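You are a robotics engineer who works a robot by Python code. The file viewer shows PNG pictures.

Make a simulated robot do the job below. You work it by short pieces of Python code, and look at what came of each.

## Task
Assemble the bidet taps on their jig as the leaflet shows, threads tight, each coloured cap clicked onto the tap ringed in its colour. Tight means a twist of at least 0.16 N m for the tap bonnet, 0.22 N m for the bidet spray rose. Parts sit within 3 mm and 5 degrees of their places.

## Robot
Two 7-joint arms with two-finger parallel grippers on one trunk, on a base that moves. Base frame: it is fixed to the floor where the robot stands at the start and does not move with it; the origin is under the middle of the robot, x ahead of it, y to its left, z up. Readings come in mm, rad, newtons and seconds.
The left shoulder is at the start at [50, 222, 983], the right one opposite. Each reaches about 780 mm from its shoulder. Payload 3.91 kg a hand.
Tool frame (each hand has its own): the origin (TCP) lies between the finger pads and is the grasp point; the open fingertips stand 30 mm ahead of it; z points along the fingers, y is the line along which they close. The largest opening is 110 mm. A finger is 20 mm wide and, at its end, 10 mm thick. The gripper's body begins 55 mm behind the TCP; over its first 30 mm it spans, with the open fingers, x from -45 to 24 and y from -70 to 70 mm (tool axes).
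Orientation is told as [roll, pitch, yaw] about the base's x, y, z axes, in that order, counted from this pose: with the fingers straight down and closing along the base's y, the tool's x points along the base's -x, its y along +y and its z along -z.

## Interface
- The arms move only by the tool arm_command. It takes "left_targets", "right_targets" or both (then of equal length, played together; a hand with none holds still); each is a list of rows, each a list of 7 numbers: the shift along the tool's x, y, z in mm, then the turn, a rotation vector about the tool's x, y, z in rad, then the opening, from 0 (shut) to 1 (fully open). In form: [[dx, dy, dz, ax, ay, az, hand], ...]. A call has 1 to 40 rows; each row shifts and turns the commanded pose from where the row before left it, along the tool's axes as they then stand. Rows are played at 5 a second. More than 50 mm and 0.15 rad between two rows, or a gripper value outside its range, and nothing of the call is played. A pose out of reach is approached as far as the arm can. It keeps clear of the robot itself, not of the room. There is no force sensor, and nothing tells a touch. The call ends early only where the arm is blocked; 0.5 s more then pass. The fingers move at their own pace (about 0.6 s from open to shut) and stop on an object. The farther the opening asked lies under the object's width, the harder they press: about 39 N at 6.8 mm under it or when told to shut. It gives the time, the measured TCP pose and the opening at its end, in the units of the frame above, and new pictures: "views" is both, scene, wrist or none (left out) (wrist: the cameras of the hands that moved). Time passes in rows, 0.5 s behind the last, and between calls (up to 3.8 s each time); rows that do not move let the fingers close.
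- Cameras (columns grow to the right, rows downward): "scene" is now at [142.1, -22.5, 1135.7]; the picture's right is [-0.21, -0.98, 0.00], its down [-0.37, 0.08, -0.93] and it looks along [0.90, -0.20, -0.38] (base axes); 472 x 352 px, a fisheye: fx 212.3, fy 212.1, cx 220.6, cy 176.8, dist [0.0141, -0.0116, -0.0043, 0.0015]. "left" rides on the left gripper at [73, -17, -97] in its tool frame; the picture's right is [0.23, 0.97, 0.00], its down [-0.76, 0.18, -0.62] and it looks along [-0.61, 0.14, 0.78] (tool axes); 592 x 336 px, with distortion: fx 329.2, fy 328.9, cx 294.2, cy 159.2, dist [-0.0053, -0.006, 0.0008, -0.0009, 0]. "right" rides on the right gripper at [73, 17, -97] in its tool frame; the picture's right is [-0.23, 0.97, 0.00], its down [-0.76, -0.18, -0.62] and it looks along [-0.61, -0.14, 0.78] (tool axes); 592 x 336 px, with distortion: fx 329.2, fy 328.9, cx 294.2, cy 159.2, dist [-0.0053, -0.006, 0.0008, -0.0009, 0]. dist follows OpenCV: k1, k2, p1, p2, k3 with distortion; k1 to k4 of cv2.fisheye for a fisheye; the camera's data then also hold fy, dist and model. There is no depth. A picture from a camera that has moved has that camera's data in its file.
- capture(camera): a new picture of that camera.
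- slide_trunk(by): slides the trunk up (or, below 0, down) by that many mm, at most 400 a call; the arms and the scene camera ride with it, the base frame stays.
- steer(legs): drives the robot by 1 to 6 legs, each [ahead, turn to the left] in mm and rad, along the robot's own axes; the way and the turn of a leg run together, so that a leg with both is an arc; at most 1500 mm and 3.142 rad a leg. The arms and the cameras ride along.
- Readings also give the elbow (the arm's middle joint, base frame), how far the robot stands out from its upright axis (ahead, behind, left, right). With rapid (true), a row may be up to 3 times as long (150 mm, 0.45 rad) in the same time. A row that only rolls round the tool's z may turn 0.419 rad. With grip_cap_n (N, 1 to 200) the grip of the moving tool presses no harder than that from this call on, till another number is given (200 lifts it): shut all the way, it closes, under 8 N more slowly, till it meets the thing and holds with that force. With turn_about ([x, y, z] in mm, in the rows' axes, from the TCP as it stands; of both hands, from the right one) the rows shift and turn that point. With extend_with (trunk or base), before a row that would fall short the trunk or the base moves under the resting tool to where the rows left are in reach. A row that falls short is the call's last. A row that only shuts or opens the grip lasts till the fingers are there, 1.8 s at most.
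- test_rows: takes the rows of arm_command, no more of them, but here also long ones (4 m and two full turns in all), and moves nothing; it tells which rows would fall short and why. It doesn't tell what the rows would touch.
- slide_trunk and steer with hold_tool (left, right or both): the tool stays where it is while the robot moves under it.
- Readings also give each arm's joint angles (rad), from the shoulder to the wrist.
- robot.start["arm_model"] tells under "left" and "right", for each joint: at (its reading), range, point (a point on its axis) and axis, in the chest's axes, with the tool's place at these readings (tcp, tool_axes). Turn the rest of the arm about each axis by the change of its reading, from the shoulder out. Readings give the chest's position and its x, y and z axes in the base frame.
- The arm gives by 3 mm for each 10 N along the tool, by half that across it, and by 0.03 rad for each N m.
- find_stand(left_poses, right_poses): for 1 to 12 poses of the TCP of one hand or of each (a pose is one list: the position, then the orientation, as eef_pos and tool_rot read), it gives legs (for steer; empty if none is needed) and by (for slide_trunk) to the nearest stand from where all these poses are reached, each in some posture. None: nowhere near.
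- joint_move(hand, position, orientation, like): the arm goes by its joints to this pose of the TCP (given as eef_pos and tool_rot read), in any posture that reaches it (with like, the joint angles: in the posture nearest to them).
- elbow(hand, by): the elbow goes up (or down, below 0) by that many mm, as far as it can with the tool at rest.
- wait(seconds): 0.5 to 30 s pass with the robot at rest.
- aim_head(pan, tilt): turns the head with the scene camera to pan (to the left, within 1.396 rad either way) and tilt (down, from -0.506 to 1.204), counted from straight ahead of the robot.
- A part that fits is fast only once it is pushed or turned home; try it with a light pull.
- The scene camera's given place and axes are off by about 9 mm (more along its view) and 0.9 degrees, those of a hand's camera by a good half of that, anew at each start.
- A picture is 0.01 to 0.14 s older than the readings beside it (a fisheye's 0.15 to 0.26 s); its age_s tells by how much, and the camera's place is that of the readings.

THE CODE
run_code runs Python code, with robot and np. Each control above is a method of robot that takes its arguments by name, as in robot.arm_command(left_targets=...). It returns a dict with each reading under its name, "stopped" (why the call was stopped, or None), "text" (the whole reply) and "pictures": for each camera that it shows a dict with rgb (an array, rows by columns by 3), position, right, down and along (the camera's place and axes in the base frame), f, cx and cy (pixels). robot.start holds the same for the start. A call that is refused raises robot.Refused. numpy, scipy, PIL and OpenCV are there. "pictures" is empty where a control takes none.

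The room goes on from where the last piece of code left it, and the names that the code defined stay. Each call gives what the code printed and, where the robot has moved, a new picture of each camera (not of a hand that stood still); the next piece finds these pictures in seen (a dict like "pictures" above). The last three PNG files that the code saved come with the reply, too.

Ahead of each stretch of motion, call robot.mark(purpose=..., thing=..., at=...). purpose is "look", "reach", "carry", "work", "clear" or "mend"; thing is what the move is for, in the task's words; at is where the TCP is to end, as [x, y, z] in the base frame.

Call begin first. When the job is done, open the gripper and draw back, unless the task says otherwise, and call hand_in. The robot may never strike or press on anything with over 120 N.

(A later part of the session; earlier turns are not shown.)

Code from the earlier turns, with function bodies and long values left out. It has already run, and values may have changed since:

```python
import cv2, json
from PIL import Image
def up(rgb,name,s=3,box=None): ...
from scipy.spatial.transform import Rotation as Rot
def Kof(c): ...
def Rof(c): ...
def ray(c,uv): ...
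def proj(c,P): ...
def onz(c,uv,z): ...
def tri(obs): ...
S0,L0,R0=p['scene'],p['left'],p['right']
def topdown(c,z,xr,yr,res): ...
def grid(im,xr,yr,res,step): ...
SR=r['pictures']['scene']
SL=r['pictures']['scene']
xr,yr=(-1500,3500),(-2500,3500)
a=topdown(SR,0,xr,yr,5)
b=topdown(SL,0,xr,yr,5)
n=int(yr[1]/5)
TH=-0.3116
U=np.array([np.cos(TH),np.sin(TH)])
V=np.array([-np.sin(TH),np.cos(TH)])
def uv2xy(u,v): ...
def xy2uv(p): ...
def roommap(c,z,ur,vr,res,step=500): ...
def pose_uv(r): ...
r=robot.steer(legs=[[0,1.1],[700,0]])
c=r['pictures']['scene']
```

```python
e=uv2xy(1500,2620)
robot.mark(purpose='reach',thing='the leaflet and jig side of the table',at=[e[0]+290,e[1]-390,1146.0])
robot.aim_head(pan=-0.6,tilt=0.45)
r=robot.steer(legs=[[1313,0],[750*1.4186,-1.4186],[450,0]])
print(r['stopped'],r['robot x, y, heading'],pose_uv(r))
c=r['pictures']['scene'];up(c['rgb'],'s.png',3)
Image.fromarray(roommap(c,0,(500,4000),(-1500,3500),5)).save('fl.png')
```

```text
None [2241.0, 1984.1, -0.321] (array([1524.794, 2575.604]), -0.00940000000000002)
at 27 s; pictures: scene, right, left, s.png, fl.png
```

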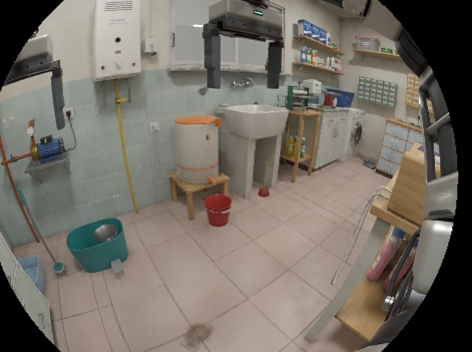

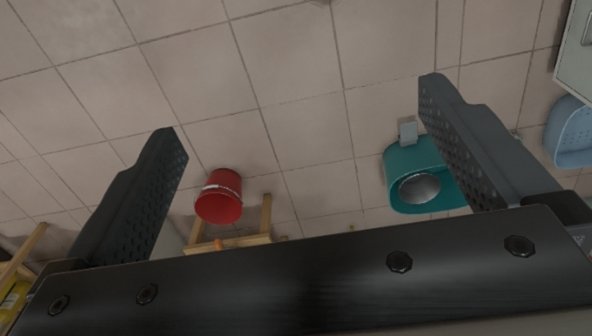

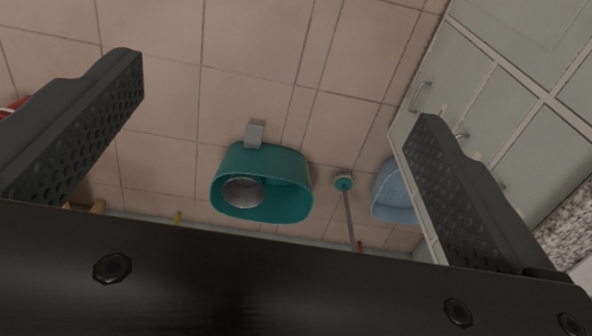

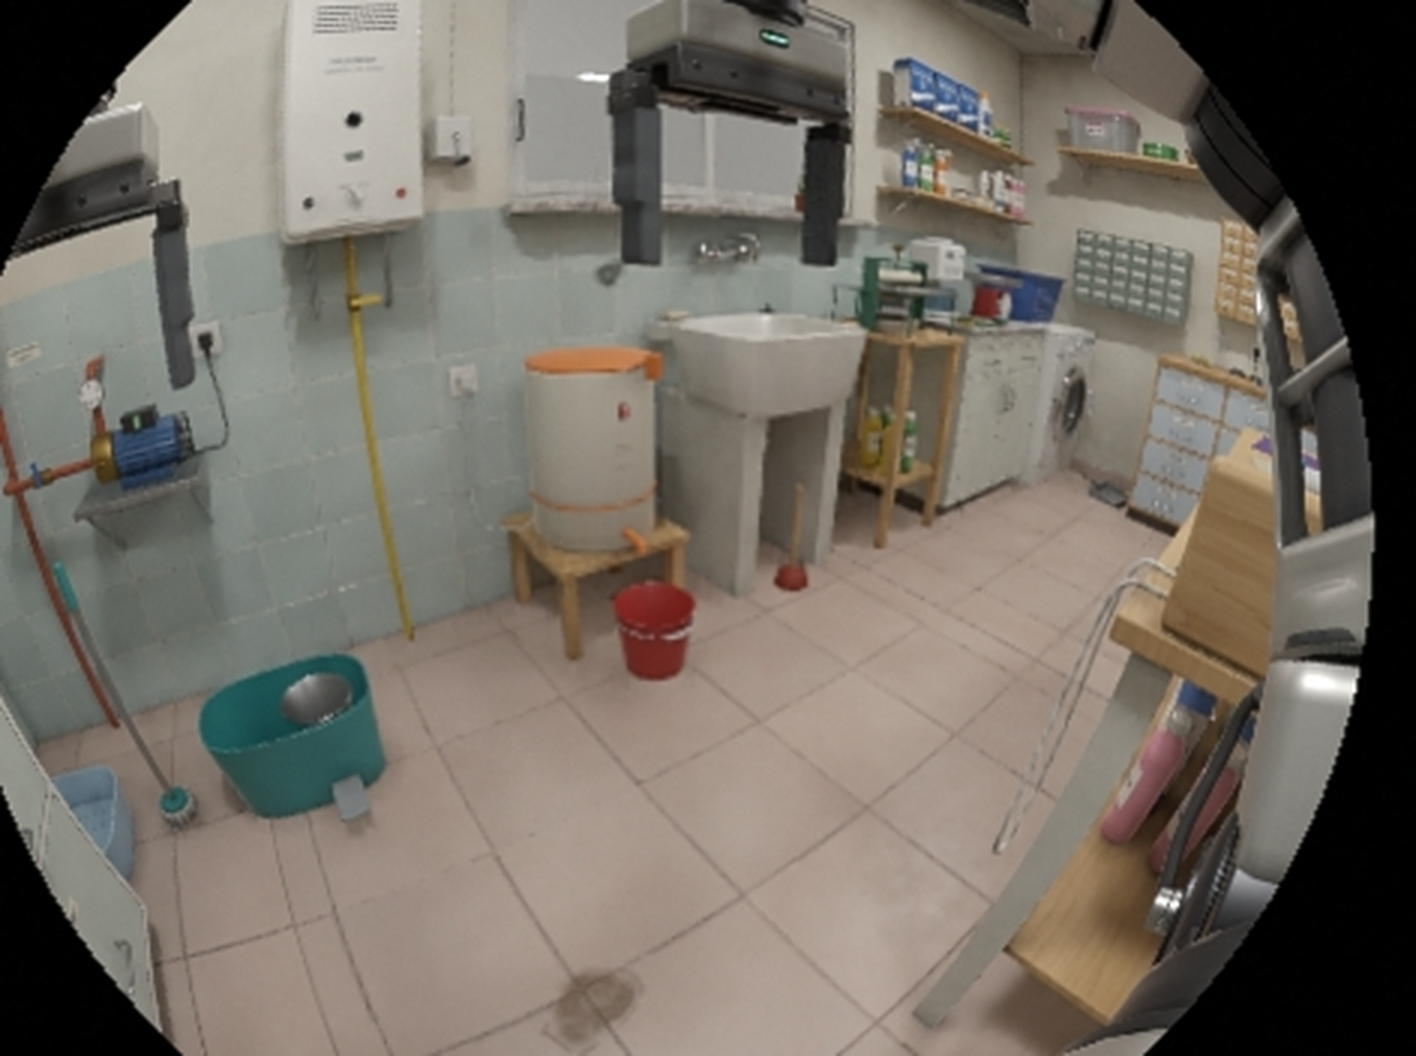

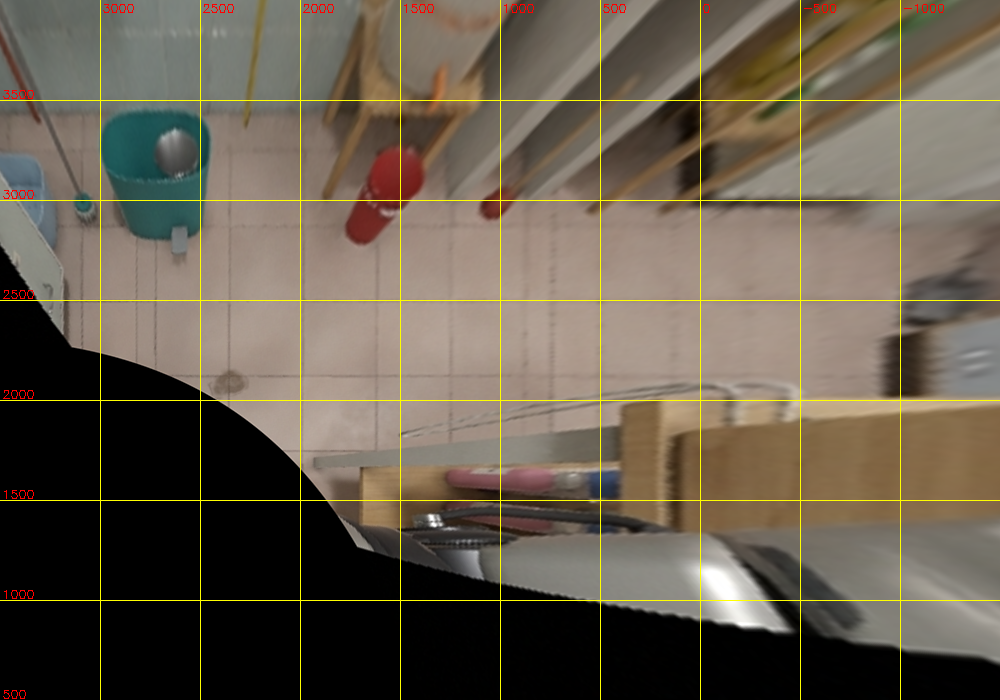

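```python
e=uv2xy(2260,600)
robot.mark(purpose='reach',thing='the leaflet and jig side of the table',at=[e[0]-390,e[1]-290,1146.0])
r=robot.steer(legs=[[740*1.5614,-1.5614],[1200,0]])
print(r['stopped'],r['robot x, y, heading'],pose_uv(r))
c=r['pictures']['scene'];up(c['rgb'],'s.png',3)
Image.fromarray(roommap(c,0,(500,3500),(-1500,1500),4)).save('fl.png')
```

```text
None [2290.1, -104.1, -1.911] (array([2211.734,  603.016]), -1.5994000000000002)
at 39 s; pictures: scene, right, left, s.png, fl.png
```

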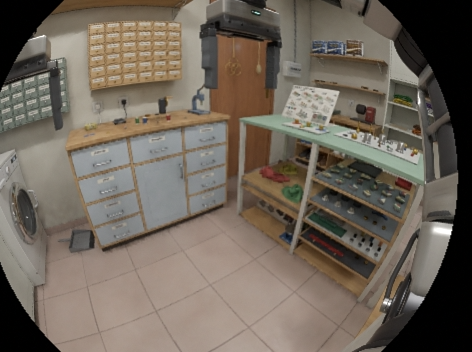

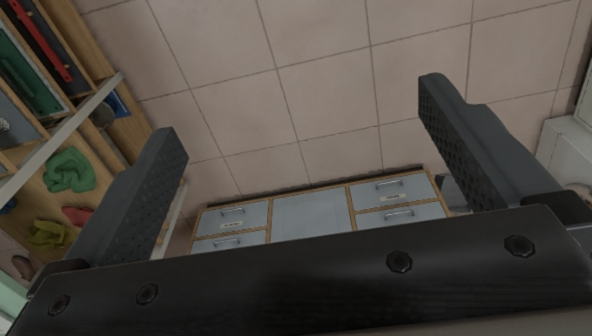

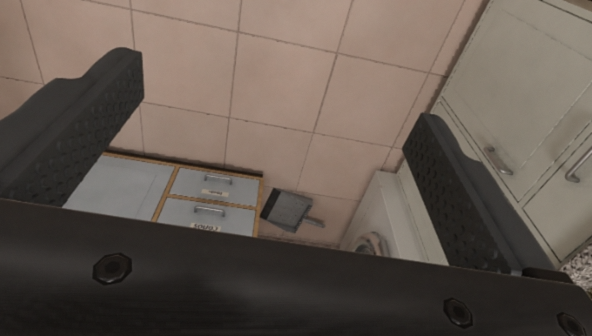

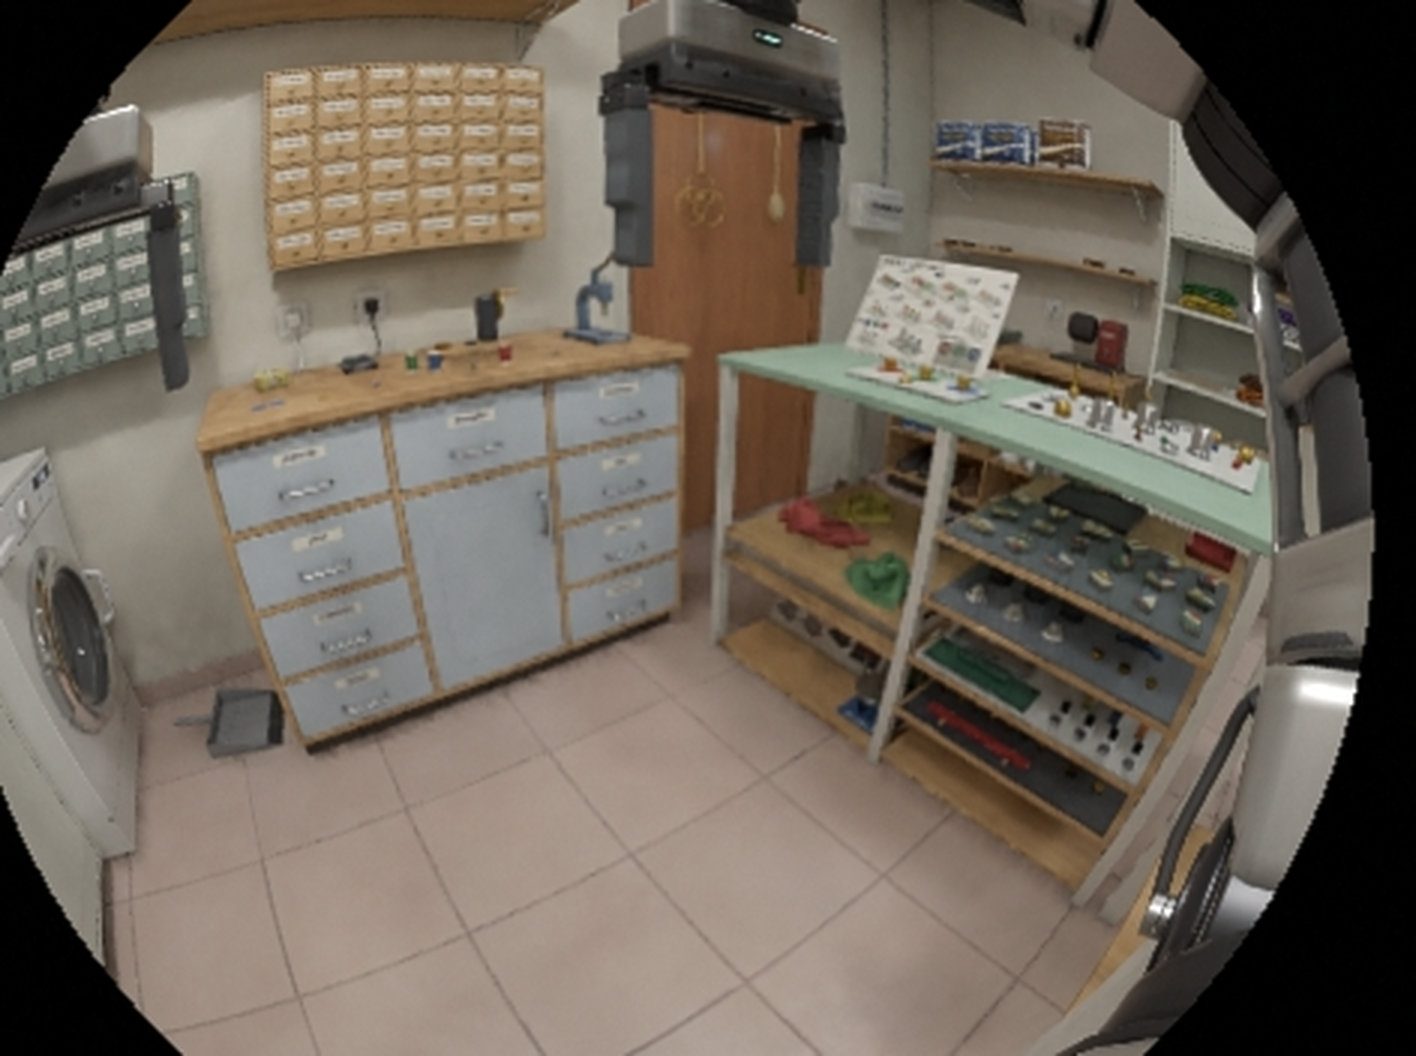

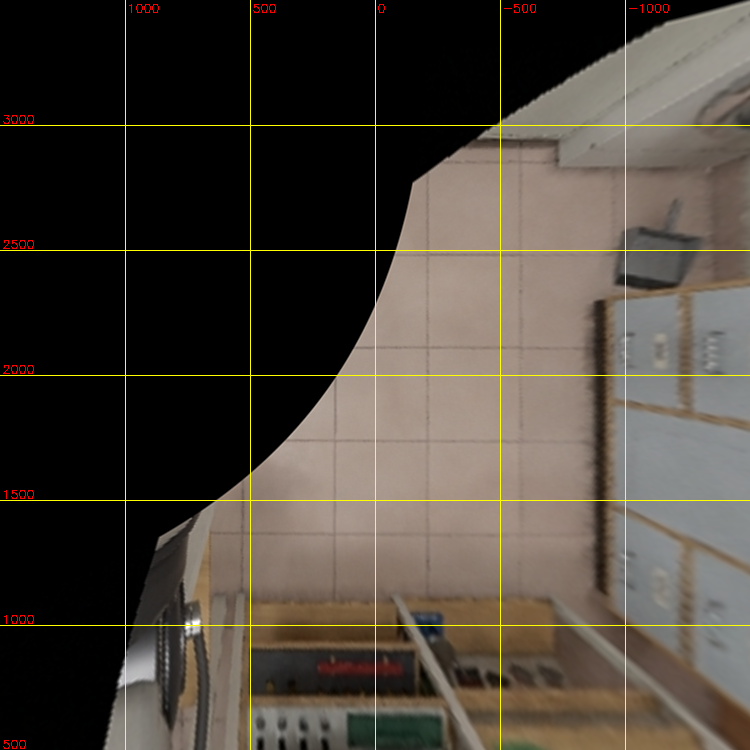

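```python
S3=c
pts=dict(bonA=(250,348),bonB=(340,400),bonC=(975,243),jum1=(318,303),jum2=(773,379),capR=(357,274),capB=(375,345),capG=(610,270),shr1=(483,278),shr2=(680,322),shr3=(838,243),rose=(610,230),han1=(555,385),han2=(897,310),han3=(1078,312),sp1=(678,394),sp2=(868,404),sp3=(1067,412),ring=(1075,245))
for k,v in pts.items():
    P=onz(S0,(70+v[0]/6-.42,130+v[1]/6-.42),860);print(k,xy2uv(P).round())
for k,v in dict(tapB=(1290,214),tapG=(1426,221),rosebase=(1395,185)).items():
    P=onz(S0,(70+v[0]/6-.42,130+v[1]/6-.42),868);print(k,xy2uv(P).round())
up(S3['rgb'],'s.png',8,(230,75,430,190))
Image.fromarray(roommap(S3,858,(400,1400),(-900,700),1.25,100)).save('fl.png')
```

```text
bonA [685. 438.]
bonB [635. 350.]
bonC [884.  50.]
jum1 [750. 429.]
jum2 [685. 139.]
capR [797. 427.]
capB [699. 363.]
capG [818. 264.]
shr1 [798. 339.]
shr2 [747. 202.]
shr3 [876. 134.]
rose [887. 286.]
han1 [666. 245.]
han2 [775.  87.]
han3 [781. -11.]
sp1 [664. 181.]
sp2 [664.  90.]
sp3 [664.  -3.]
ring [886. -12.]
tapB [ 939. -158.]
tapG [ 938. -254.]
rosebase [1017. -253.]
at 39 s; pictures: s.png, fl.png
```

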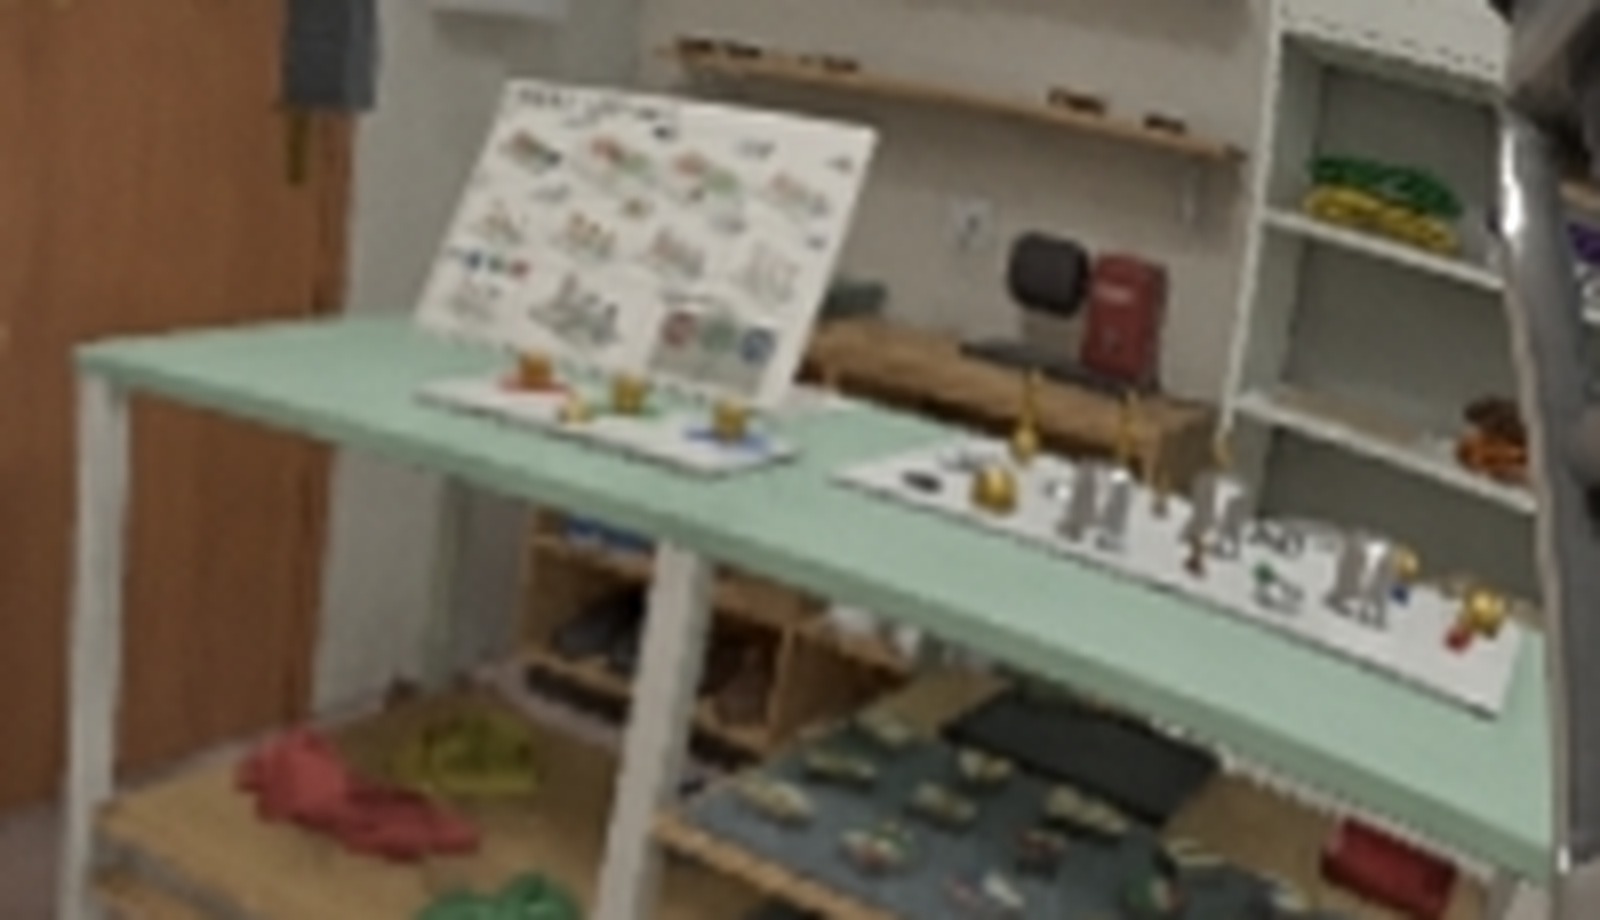

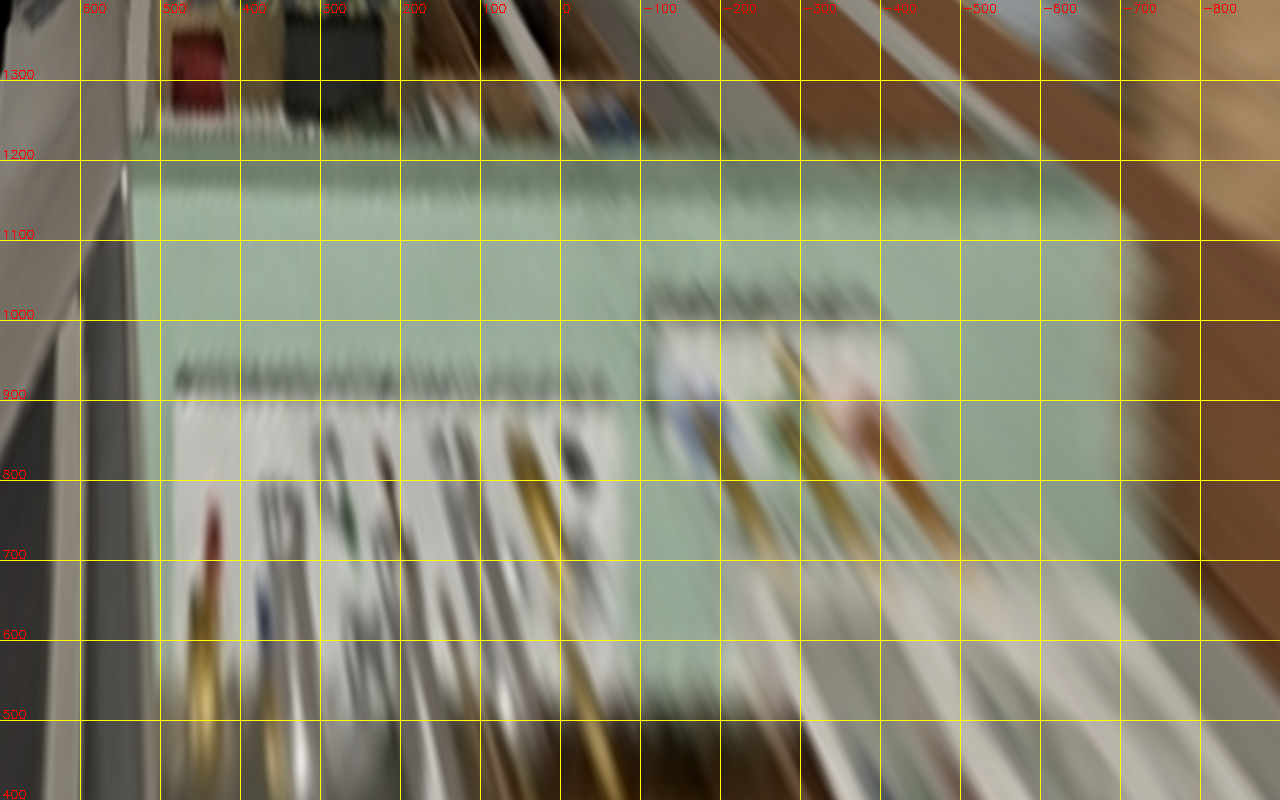

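```python
def sim_legs(r,legs):
    x,y,h=r['robot x, y, heading']
    for a,t in legs:
        if abs(t)<1e-6: x+=a*np.cos(h);y+=a*np.sin(h)
        else: R=a/t;x+=R*(np.sin(h+t)-np.sin(h));y-=R*(np.cos(h+t)-np.cos(h));h+=t
    return xy2uv(np.array([x,y])).round(),round(h-TH,3)
def pose(u,v,z,yaw=0,roll=0,pitch=0):
    q=uv2xy(u,v);return [q[0],q[1],z,roll,pitch,((TH+np.pi+yaw+np.pi)%(2*np.pi))-np.pi]
for name,kw in dict(bonB=dict(right_poses=[pose(635,350,880)]),bonA=dict(right_poses=[pose(685,438,880)]),sp=dict(right_poses=[pose(664,90,920)]),spL=dict(left_poses=[pose(664,90,920)]),jig=dict(left_poses=[pose(938,-254,900)]),
   both=dict(right_poses=[pose(664,90,920),pose(938,-254,900)]),shr=dict(right_poses=[pose(747,202,920)])).items():
    try:
        f=robot.find_stand(**kw);print(name,f['text']); 
        if f.get('legs'): print('   ->',sim_legs(r,f['legs']))
    except Exception as ex: print(name,'ERR',ex)
```

```text
bonB legs: None
by: None
bonA legs: None
by: None
sp legs: None
by: None
spL legs: None
by: None
jig legs: [[0.0, -1.03], [874.6, 0.0], [0.0, -0.541]]
by: 100.0
   -> (array([1449.,  174.]), -3.17)
both legs: None
by: None
shr legs: [[0.0, -1.107], [838.5, 0.0], [0.0, 1.107]]
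by: 100.0
   -> (array([1451.,  250.]), -1.599)
at 39 s; pictures: scene
```

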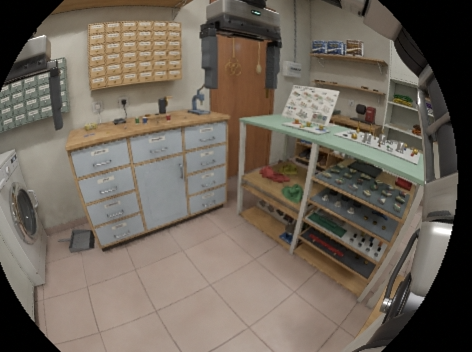

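```python
AM=robot.start['arm_model']
class Arm:
    def __init__(s,h):
        m=AM[h];s.q0=np.array(m['at']);s.rng=np.array(m['range']);s.p=np.array(m['point'],float);s.a=np.array(m['axis'],float);s.a/=np.linalg.norm(s.a,axis=1)[:,None]
        s.t=np.array(m['tcp'],float);R=np.array(m['tool_axes'],float).T;u,_,vt=np.linalg.svd(R);s.R=u@vt
    def fk(s,q,full=False):
        R=np.eye(3);t=np.zeros(3);P=[];A=[]
        for i in range(7):
            P.append(R@s.p[i]+t);A.append(R@s.a[i])
            Ri=cv2.Rodrigues(s.a[i]*(q[i]-s.q0[i]))[0]
            t=t+R@(s.p[i]-Ri@s.p[i]);R=R@Ri
        if full: return R@s.t+t,R@s.R,np.array(P),np.array(A)
        return R@s.t+t,R@s.R
    def ik(s,p,R,q,it=80,marg=0.04):
        q=np.array(q,float)
        for k in range(it):
            t,Rq,P,A=s.fk(q,True)
            e=np.r_[(p-t)/300,cv2.Rodrigues(R@Rq.T)[0].ravel()]
            if np.linalg.norm(e)<1e-3: return q,True
            J=np.r_[np.cross(A,t-P).T/300,A.T]
            free=np.ones(7)
            for _ in range(3):
                Jf=J*free;dq=Jf.T@np.linalg.solve(Jf@Jf.T+1e-3*np.eye(6),e)
                bad=((q<=s.rng[:,0]+marg+1e-6)&(dq<0))|((q>=s.rng[:,1]-marg-1e-6)&(dq>0))
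                if not bad.any(): break
                free[bad]=0
            dq*=min(1,0.4/np.abs(dq).max());q=np.clip(q+dq,s.rng[:,0]+marg,s.rng[:,1]-marg)
        return q,False
AR=Arm('right');AL=Arm('left')
R_DOWN=np.diag([-1.,1,-1])
def rpy2R(rpy): return Rot.from_euler('xyz',rpy).as_matrix()@R_DOWN
def R2rpy(R): return Rot.from_matrix(R@R_DOWN.T).as_euler('xyz')
for nm,A in (('right',AR),('left',AL)):
    t,Rq,P,Ax=A.fk(np.zeros(7),True);print(nm,t,'\n',Rq,'\n',P,'\n',Ax)
print(AR.fk(r['right_joint angles']))
```

```text
right [  49.962 -222.062 -775.608] 
 [[-1. -0.  0.]
 [-0.  1. -0.]
 [-0. -0. -1.]] 
 [[  50.    -157.8      0.   ]
 [  50.    -222.2      0.   ]
 [  50.016 -222.202  -89.341]
 [  69.959 -222.218 -297.592]
 [  49.973 -222.177 -389.795]
 [  49.942 -222.148 -585.608]
 [  49.95  -222.144 -640.608]] 
 [[ 0. -1.  0.]
 [-1.  0.  0.]
 [-0. -0. -1.]
 [ 0. -1.  0.]
 [-0. -0. -1.]
 [ 0. -1.  0.]
 [ 0. -0. -1.]]
left [  50.135  222.356 -775.606] 
 [[-1.  0.  0.]
 [ 0.  1.  0.]
 [-0.  0. -1.]] 
 [[  50.     157.8      0.   ]
 [  50.     222.2      0.   ]
 [  50.021  222.275  -89.32 ]
 [  70.062  222.326 -297.596]
 [  50.089  222.308 -389.734]
 [  50.137  222.296 -585.606]
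 [  50.159  222.315 -640.606]] 
 [[ 0. -1.  0.]
 [ 1.  0.  0.]
 [-0. -0.  1.]
 [-0. -1. -0.]
 [-0. -0.  1.]
 [-0. -1. -0.]
 [-0. -0.  1.]]
(array([ 392.838, -280.864,  163.344]), array([[-1.   ,  0.001,  0.001],
       [ 0.001,  1.   ,  0.002],
       [-0.001,  0.002, -1.   ]]))
at 39 s; pictures: none, as the robot has not moved
```

```python
robot.mark(purpose='look',thing='the base and the floor before parking at the table',at=r['right_eef_pos'])
r=robot.aim_head(pan=-0.6,tilt=1.2)
c=r['pictures']['scene'];up(c['rgb'],'s.png',3);print(c['position'],xy2uv(c['position']),r['stands out'])
Image.fromarray(roommap(c,0,(1000,2900),(-500,1200),2,100)).save('fl.png')
```

```text
[2224.4 -178.  1064.8] [2171.854  512.533] [505.0, 293.0, 301.0, 448.0]
at 41 s; pictures: scene, s.png, fl.png
```

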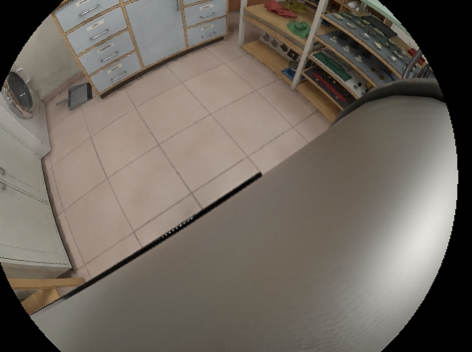

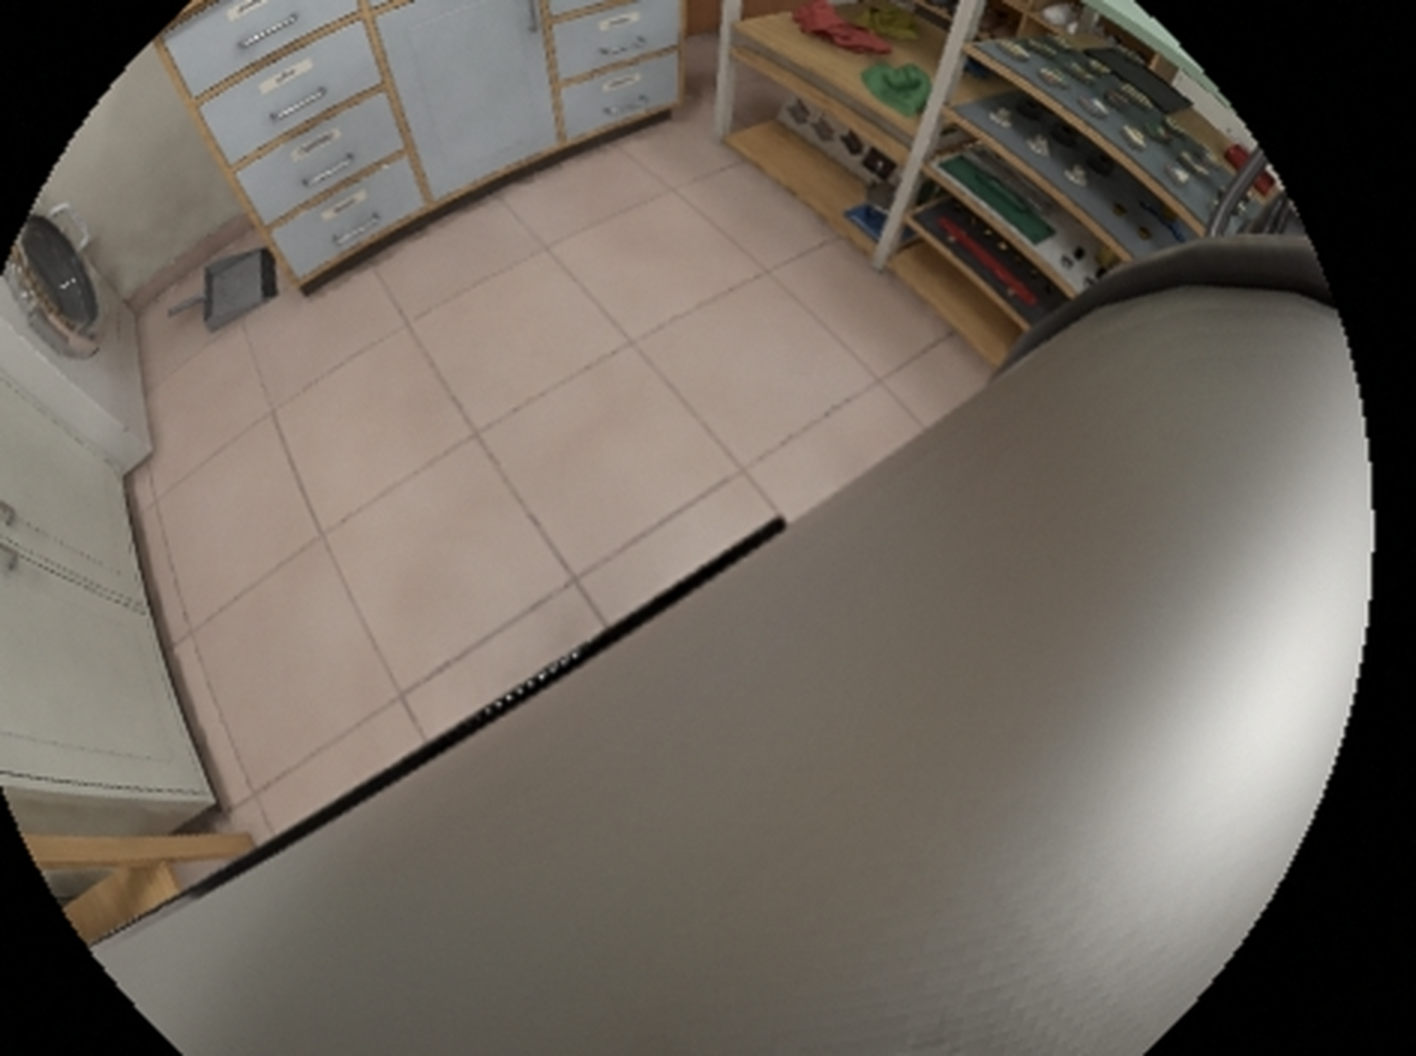

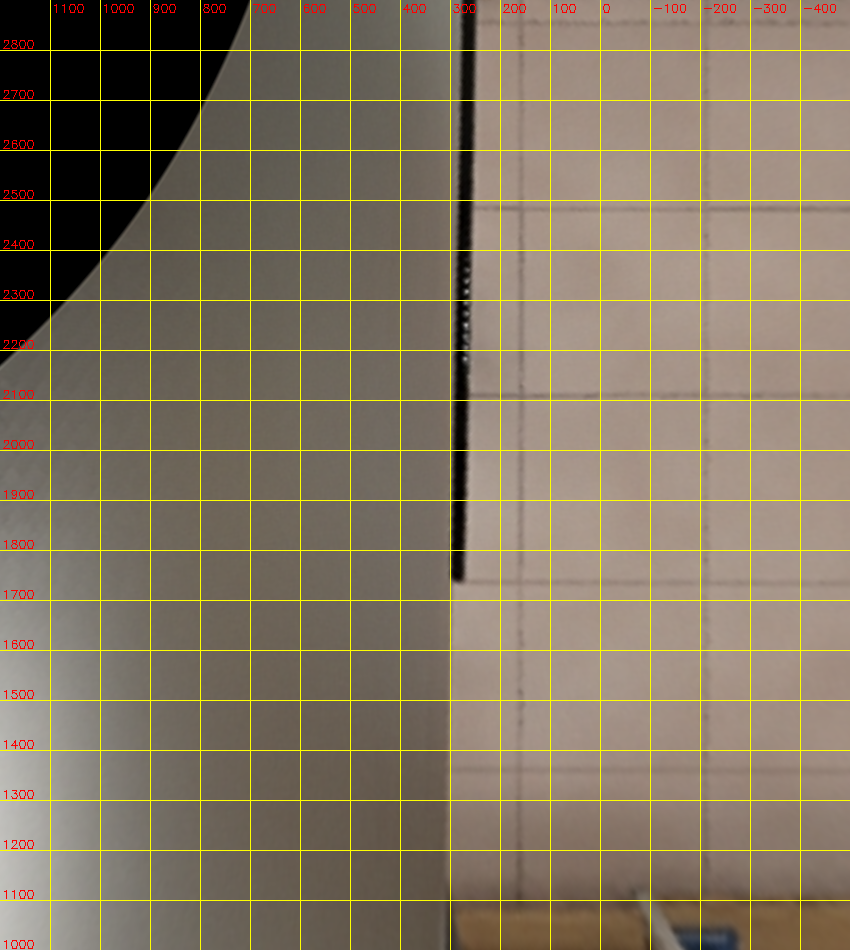

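```python
import time
def probe(r,dx,dy,dh,reach=560):
    x,y,h=r['robot x, y, heading'];X=x+dx*np.cos(h)-dy*np.sin(h);Y=y+dx*np.sin(h)+dy*np.cos(h);H=h+dh
    def P(s,ang):
        a=np.array([50+reach*np.cos(ang),s*(222+reach*np.sin(ang))])
        return [X+a[0]*np.cos(H)-a[1]*np.sin(H),Y+a[0]*np.sin(H)+a[1]*np.cos(H),1000,0,0,(H+np.pi)%(2*np.pi)-np.pi]
    f=robot.find_stand(left_poses=[P(1,0),P(1,1.7)],right_poses=[P(-1,0),P(-1,1.7)])
    return xy2uv(np.array([X,Y])).round(),round(H-TH,2),(sim_legs(r,f['legs']) if f['legs'] is not None else None),f['by']
t=time.time()
for dh in (0,np.pi/4,np.pi/2):
    for dy in (300,375,450,525):
        print(dh,dy,probe(r,675,dy,dh),round(time.time()-t))
```

```text
0 300 (array([2492.,  -80.]), -1.6, None, None) 0
0 375 (array([2567.,  -82.]), -1.6, None, None) 1
0 450 (array([2642.,  -84.]), -1.6, None, None) 1
0 525 (array([2717.,  -87.]), -1.6, None, None) 2
0.7853981633974483 300 (array([2492.,  -80.]), -0.81, None, None) 2
0.7853981633974483 375 (array([2567.,  -82.]), -0.81, None, None) 3
0.7853981633974483 450 (array([2642.,  -84.]), -0.81, None, None) 3
0.7853981633974483 525 (array([2717.,  -87.]), -0.81, None, None) 3
1.5707963267948966 300 (array([2492.,  -80.]), -0.03, None, None) 4
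1.5707963267948966 375 (array([2567.,  -82.]), -0.03, None, None) 4
1.5707963267948966 450 (array([2642.,  -84.]), -0.03, None, None) 4
1.5707963267948966 525 (array([2717.,  -87.]), -0.03, None, None) 5
at 41 s; pictures: scene
```

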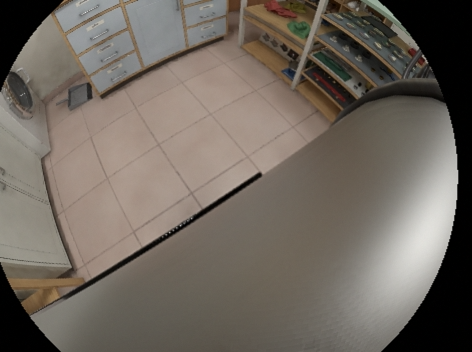

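```python
for reach in (400,480,520,540):
    print(reach,probe(r,675,0,0,reach),probe(r,675,-300,0,reach),probe(r,675,-300,0.785,reach))
```

```text
400 (array([2192.,  -72.]), -1.6, (array([2192.,  -72.]), -1.599), 0.0) (array([1893.,  -63.]), -1.6, (array([1892.,  -63.]), -1.599), 0.0) (array([1893.,  -63.]), -0.81, (array([1968.,  -65.]), -1.337), 200.0)
480 (array([2192.,  -72.]), -1.6, (array([2192.,  -72.]), -1.599), 200.0) (array([1893.,  -63.]), -1.6, (array([1892.,  -63.]), -1.599), 200.0) (array([1893.,  -63.]), -0.81, (array([1968.,  -65.]), -1.075), 200.0)
520 (array([2192.,  -72.]), -1.6, (array([2190., -147.]), -1.599), 200.0) (array([1893.,  -63.]), -1.6, (array([1891., -138.]), -1.599), 200.0) (array([1893.,  -63.]), -0.81, None, None)
540 (array([2192.,  -72.]), -1.6, (array([2190., -147.]), -1.599), 200.0) (array([1893.,  -63.]), -1.6, (array([1892.,  -63.]), -1.599), 200.0) (array([1893.,  -63.]), -0.81, None, None)
at 41 s; pictures: scene
```

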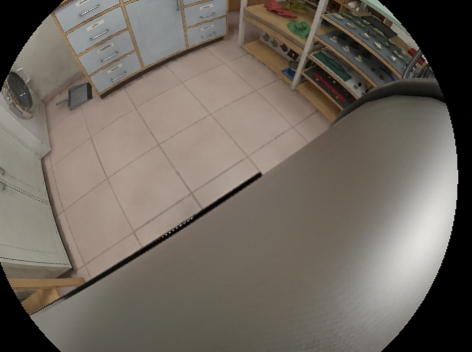

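```python
for dh in (0,np.pi/6,np.pi/3,np.pi/2,-np.pi/2):
    for dy in (225,300,375,450,525):
        print(round(dh,2),dy,probe(r,675,dy,dh,535))
```

```text
0 225 (array([2417.,  -78.]), -1.6, (array([2415., -153.]), -1.599), 200.0)
0 300 (array([2492.,  -80.]), -1.6, (array([2490., -155.]), -1.599), 200.0)
0 375 (array([2567.,  -82.]), -1.6, (array([2565., -157.]), -1.599), 200.0)
0 450 (array([2642.,  -84.]), -1.6, None, None)
0 525 (array([2717.,  -87.]), -1.6, None, None)
0.52 225 (array([2417.,  -78.]), -1.08, (array([2417.,  -78.]), -1.076), 200.0)
0.52 300 (array([2492.,  -80.]), -1.08, (array([2493.,  -80.]), -1.075), 200.0)
0.52 375 (array([2567.,  -82.]), -1.08, (array([2568.,  -82.]), -1.075), 200.0)
0.52 450 (array([2642.,  -84.]), -1.08, None, None)
0.52 525 (array([2717.,  -87.]), -1.08, None, None)
1.05 225 (array([2417.,  -78.]), -0.55, (array([2417.,  -78.]), -0.552), 200.0)
1.05 300 (array([2492.,  -80.]), -0.55, (array([2493.,  -80.]), -0.552), 200.0)
1.05 375 (array([2567.,  -82.]), -0.55, (array([2568.,  -82.]), -0.552), 200.0)
1.05 450 (array([2642.,  -84.]), -0.55, None, None)
1.05 525 (array([2717.,  -87.]), -0.55, None, None)
1.57 225 (array([2417.,  -78.]), -0.03, (array([2493.,  -80.]), -0.028), 200.0)
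1.57 300 (array([2492.,  -80.]), -0.03, (array([2568.,  -82.]), -0.028), 200.0)
1.57 375 (array([2567.,  -82.]), -0.03, (array([2568.,  -82.]), -0.028), 200.0)
1.57 450 (array([2642.,  -84.]), -0.03, None, None)
1.57 525 (array([2717.,  -87.]), -0.03, None, None)
-1.57 225 (array([2417.,  -78.]), -3.17, (array([2342.,  -76.]), -3.17), 200.0)
-1.57 300 (array([2492.,  -80.]), -3.17, (array([2417.,  -78.]), -3.17), 200.0)
-1.57 375 (array([2567.,  -82.]), -3.17, (array([2493.,  -80.]), -3.17), 200.0)
-1.57 450 (array([2642.,  -84.]), -3.17, (array([2568.,  -82.]), -3.17), 200.0)
-1.57 525 (array([2717.,  -87.]), -3.17, None, None)
at 41 s; pictures: scene
```

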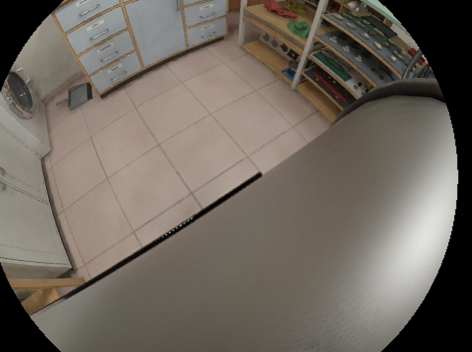

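```python
e=uv2xy(1560-393,95+281)
robot.mark(purpose='reach',thing='the stand at the jig and parts',at=[e[0],e[1],1146.0])
robot.aim_head(pan=0.1,tilt=0.5)
r=robot.steer(legs=[[520*1.535,-1.535],[130,0]])
print(r['stopped'],r['robot x, y, heading'],pose_uv(r),r['chest position'])
S4=c=r['pictures']['scene'];L4=r['pictures']['left'];R4=r['pictures']['right'];up(c['rgb'],'s.png',3)
up(L4['rgb'],'l.png',2.5);up(R4['rgb'],'r.png',2.5)
```

```text
None [1504.1, -389.5, 2.828] (array([1551.083,   90.387]), 3.1395999999999997) [1504.8, -390.5, 982.5]
Traceback (most recent call last):
  File "code16", line 7, in <module>
    S4=c=r['pictures']['scene'];L4=r['pictures']['left'];R4=r['pictures']['right'];up(c['rgb'],'s.png',3)
                                   ~~~~~~~~~~~~~^^^^^^^^
KeyError: 'left'
at 47 s; pictures: scene, right, left
```

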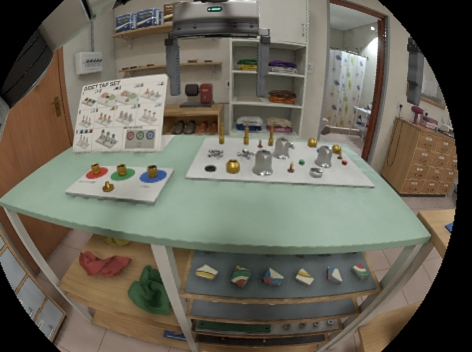

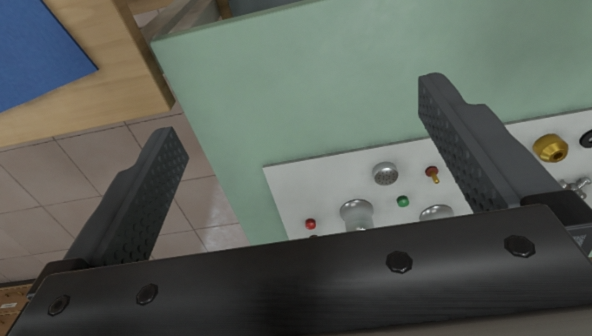

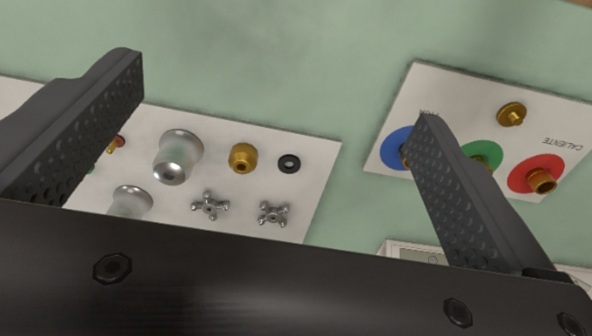

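```python
S4,L4,R4=seen['scene'],seen['left'],seen['right'];st4=r
up(S4['rgb'],'s.png',7,(55,65,200,215))
up(S4['rgb'],'s2.png',7,(180,110,385,195))
a=roommap(L4,858,(550,1200),(-500,600),1,100);b=roommap(R4,858,(550,1200),(-500,600),1,100);s=roommap(S4,858,(550,1200),(-500,600),1,100)
a[:,:400]=b[:,:400]
Image.fromarray(np.r_[a,s]).save('fl.png')
```

```text
at 47 s; pictures: s.png, s2.png, fl.png
```

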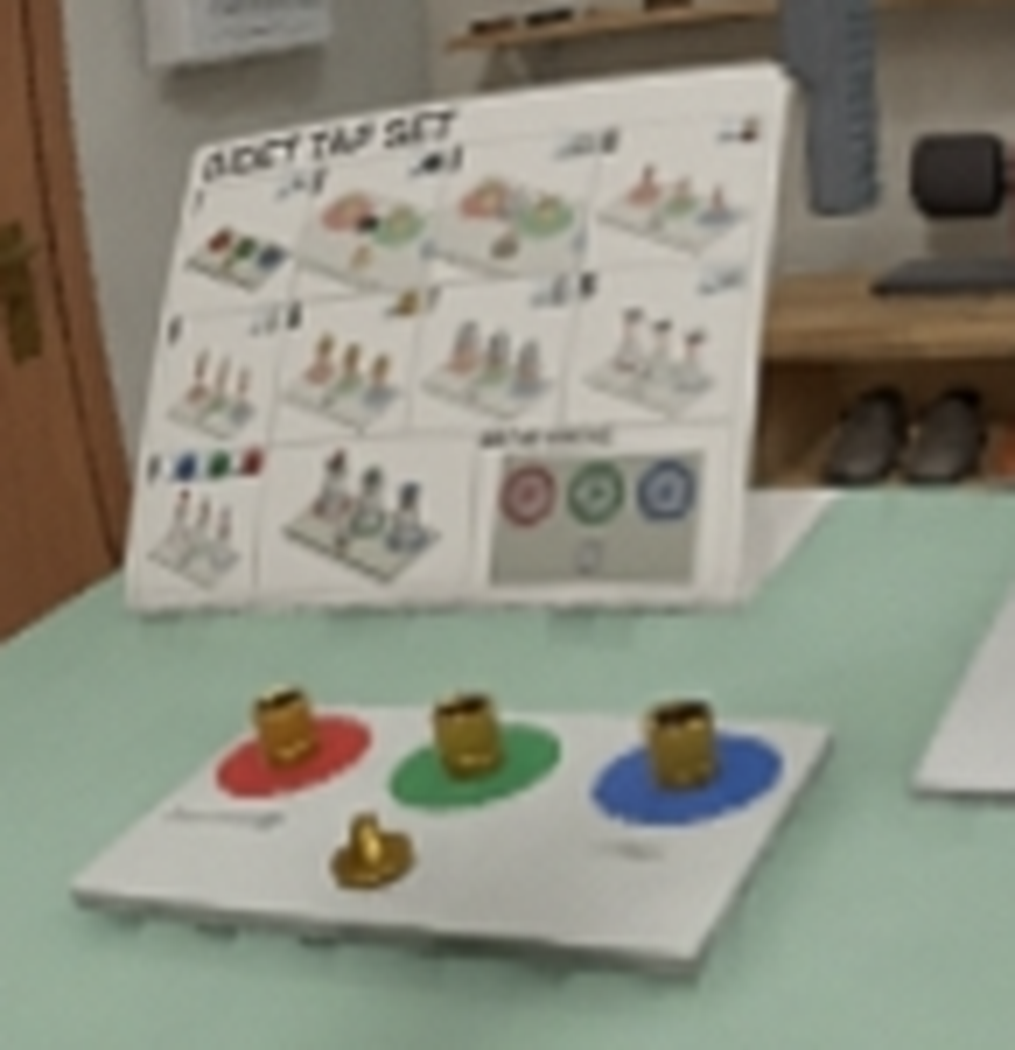

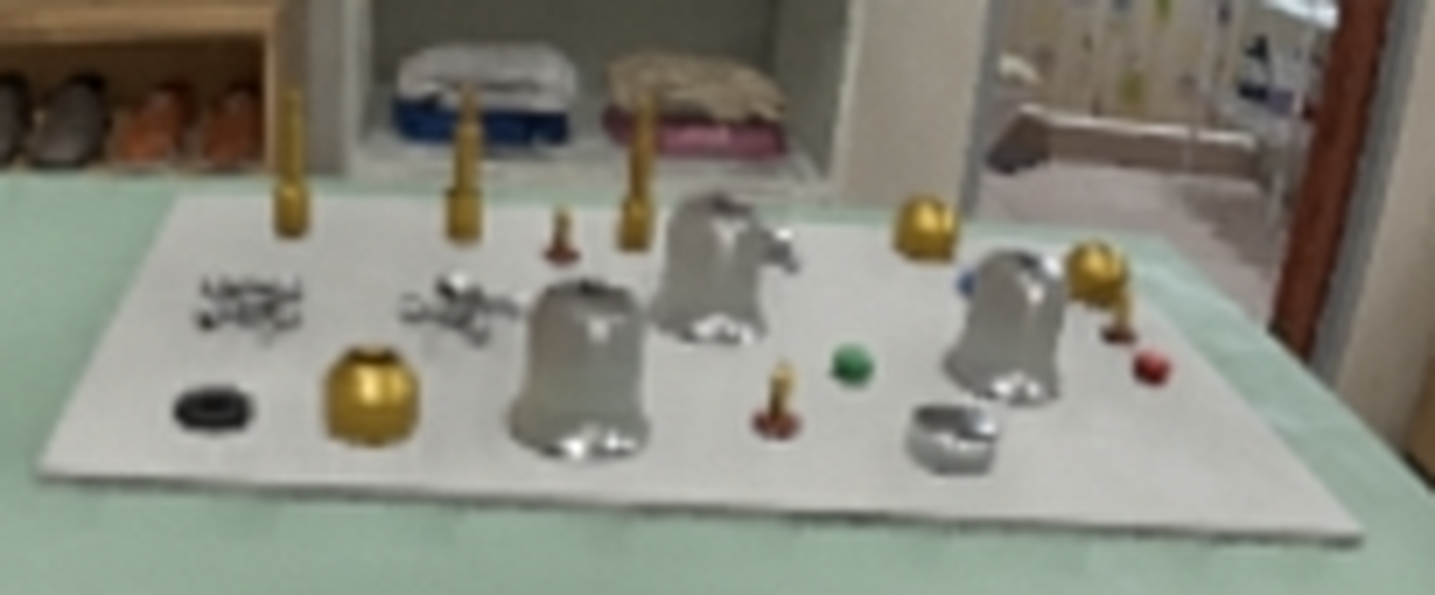

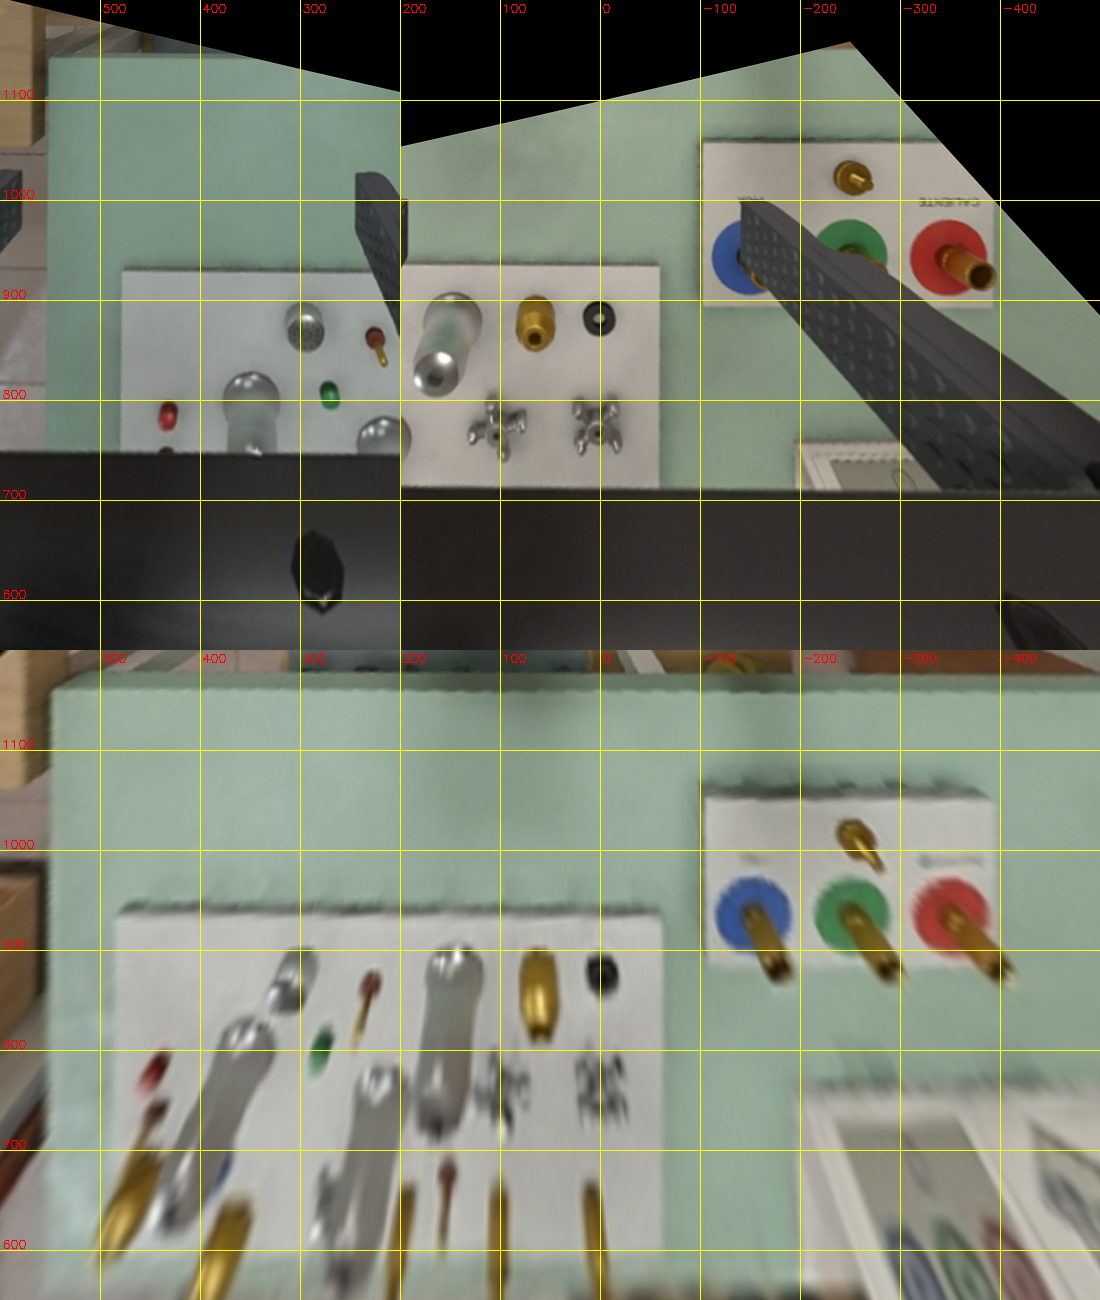

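```python
def W(u,v,z): q=uv2xy(u,v); return np.array([q[0],q[1],z],float)
def UVZ(p): return np.r_[xy2uv(np.array(p)),p[2]]
LF={}
for k,a,b in (('TL',(200,148),(510,80)),('TR',(783,68),(877,130)),('BL',(128,608),(413,325)),('BR',(745,600),(783,405))):
    P,e=tri([(S4,np.array(a)/7+(55,65)-0.43),(S3,np.array(b)/8+(230,75)-0.44)]);LF[k]=P;print(k,UVZ(P),e)
def meas(r,h): return np.array(r[h+'_eef_pos'],float),rpy2R(r[h+'_tool_rot'])
CAM_R={'left':np.array([[0.23,0.97,0],[-0.76,0.18,-0.62],[-0.61,0.14,0.78]]).T}
for h,c in (('left',L4),('right',R4)):
    p_,R_=meas(st4,h);print(h,R_.T@(c['position']-p_),'\n',R_.T@Rof(c))
print(st4['text'])
```

```text
TL [ 631.283 -601.849 1125.717] [array([-0.1, -1. ]), array([-0. ,  0.5])]
TR [ 447.849 -261.149 1122.927] [array([ 0.1, -1.2]), array([-0.1,  0.7])]
BL [ 797.964 -578.988  875.208] [array([-0.5, -0.4]), array([0.2, 0.3])]
BR [ 813.827 -164.31   885.723] [array([ 1.3, -0.5]), array([-0.6,  0. ])]
left [ 71.442 -18.305 -96.6  ] 
 [[ 0.227 -0.762 -0.607]
 [ 0.974  0.178  0.141]
 [ 0.001 -0.623  0.782]]
right [ 72.838  16.041 -98.957] 
 [[-0.228 -0.762 -0.606]
 [ 0.974 -0.178 -0.142]
 [ 0.    -0.622  0.783]]
clock: 47.5
left_eef_pos: [1055.6, -297.3, 1116.4]
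left_tool_rot: [0.0, 0.0, 2.827]
left_width: 110.0
left_joint angles: [2.274, 0.11, -1.639, 0.873, -1.012, 2.012, -2.276]
left_elbow: [1170.0, -529.5, 1175.6]
right_eef_pos: [1218.5, -1.3, 1145.5]
right_tool_rot: [0.001, -0.001, 2.829]
right_width: 110.0
right_joint angles: [-0.326, 2.555, 0.75, 1.267, -0.7, 1.93, -2.728]
right_elbow: [1482.0, 11.3, 1218.5]
trunk travel left (down, up): [-225.0, 257.0]
robot x, y, heading: [1504.1, -389.5, 2.828]
stands out: [505.0, 293.0, 300.0, 448.0]
chest position: [1504.8, -390.5, 982.5]
chest axes: [[-0.9511, 0.3088, -0.0002], [-0.3088, -0.9511, 0.0], [-0.0002, 0.0001, 1.0]]
head pan, tilt: [0.099, 0.499]
cut short: leg 1
at 47 s; pictures: none, as the robot has not moved
```

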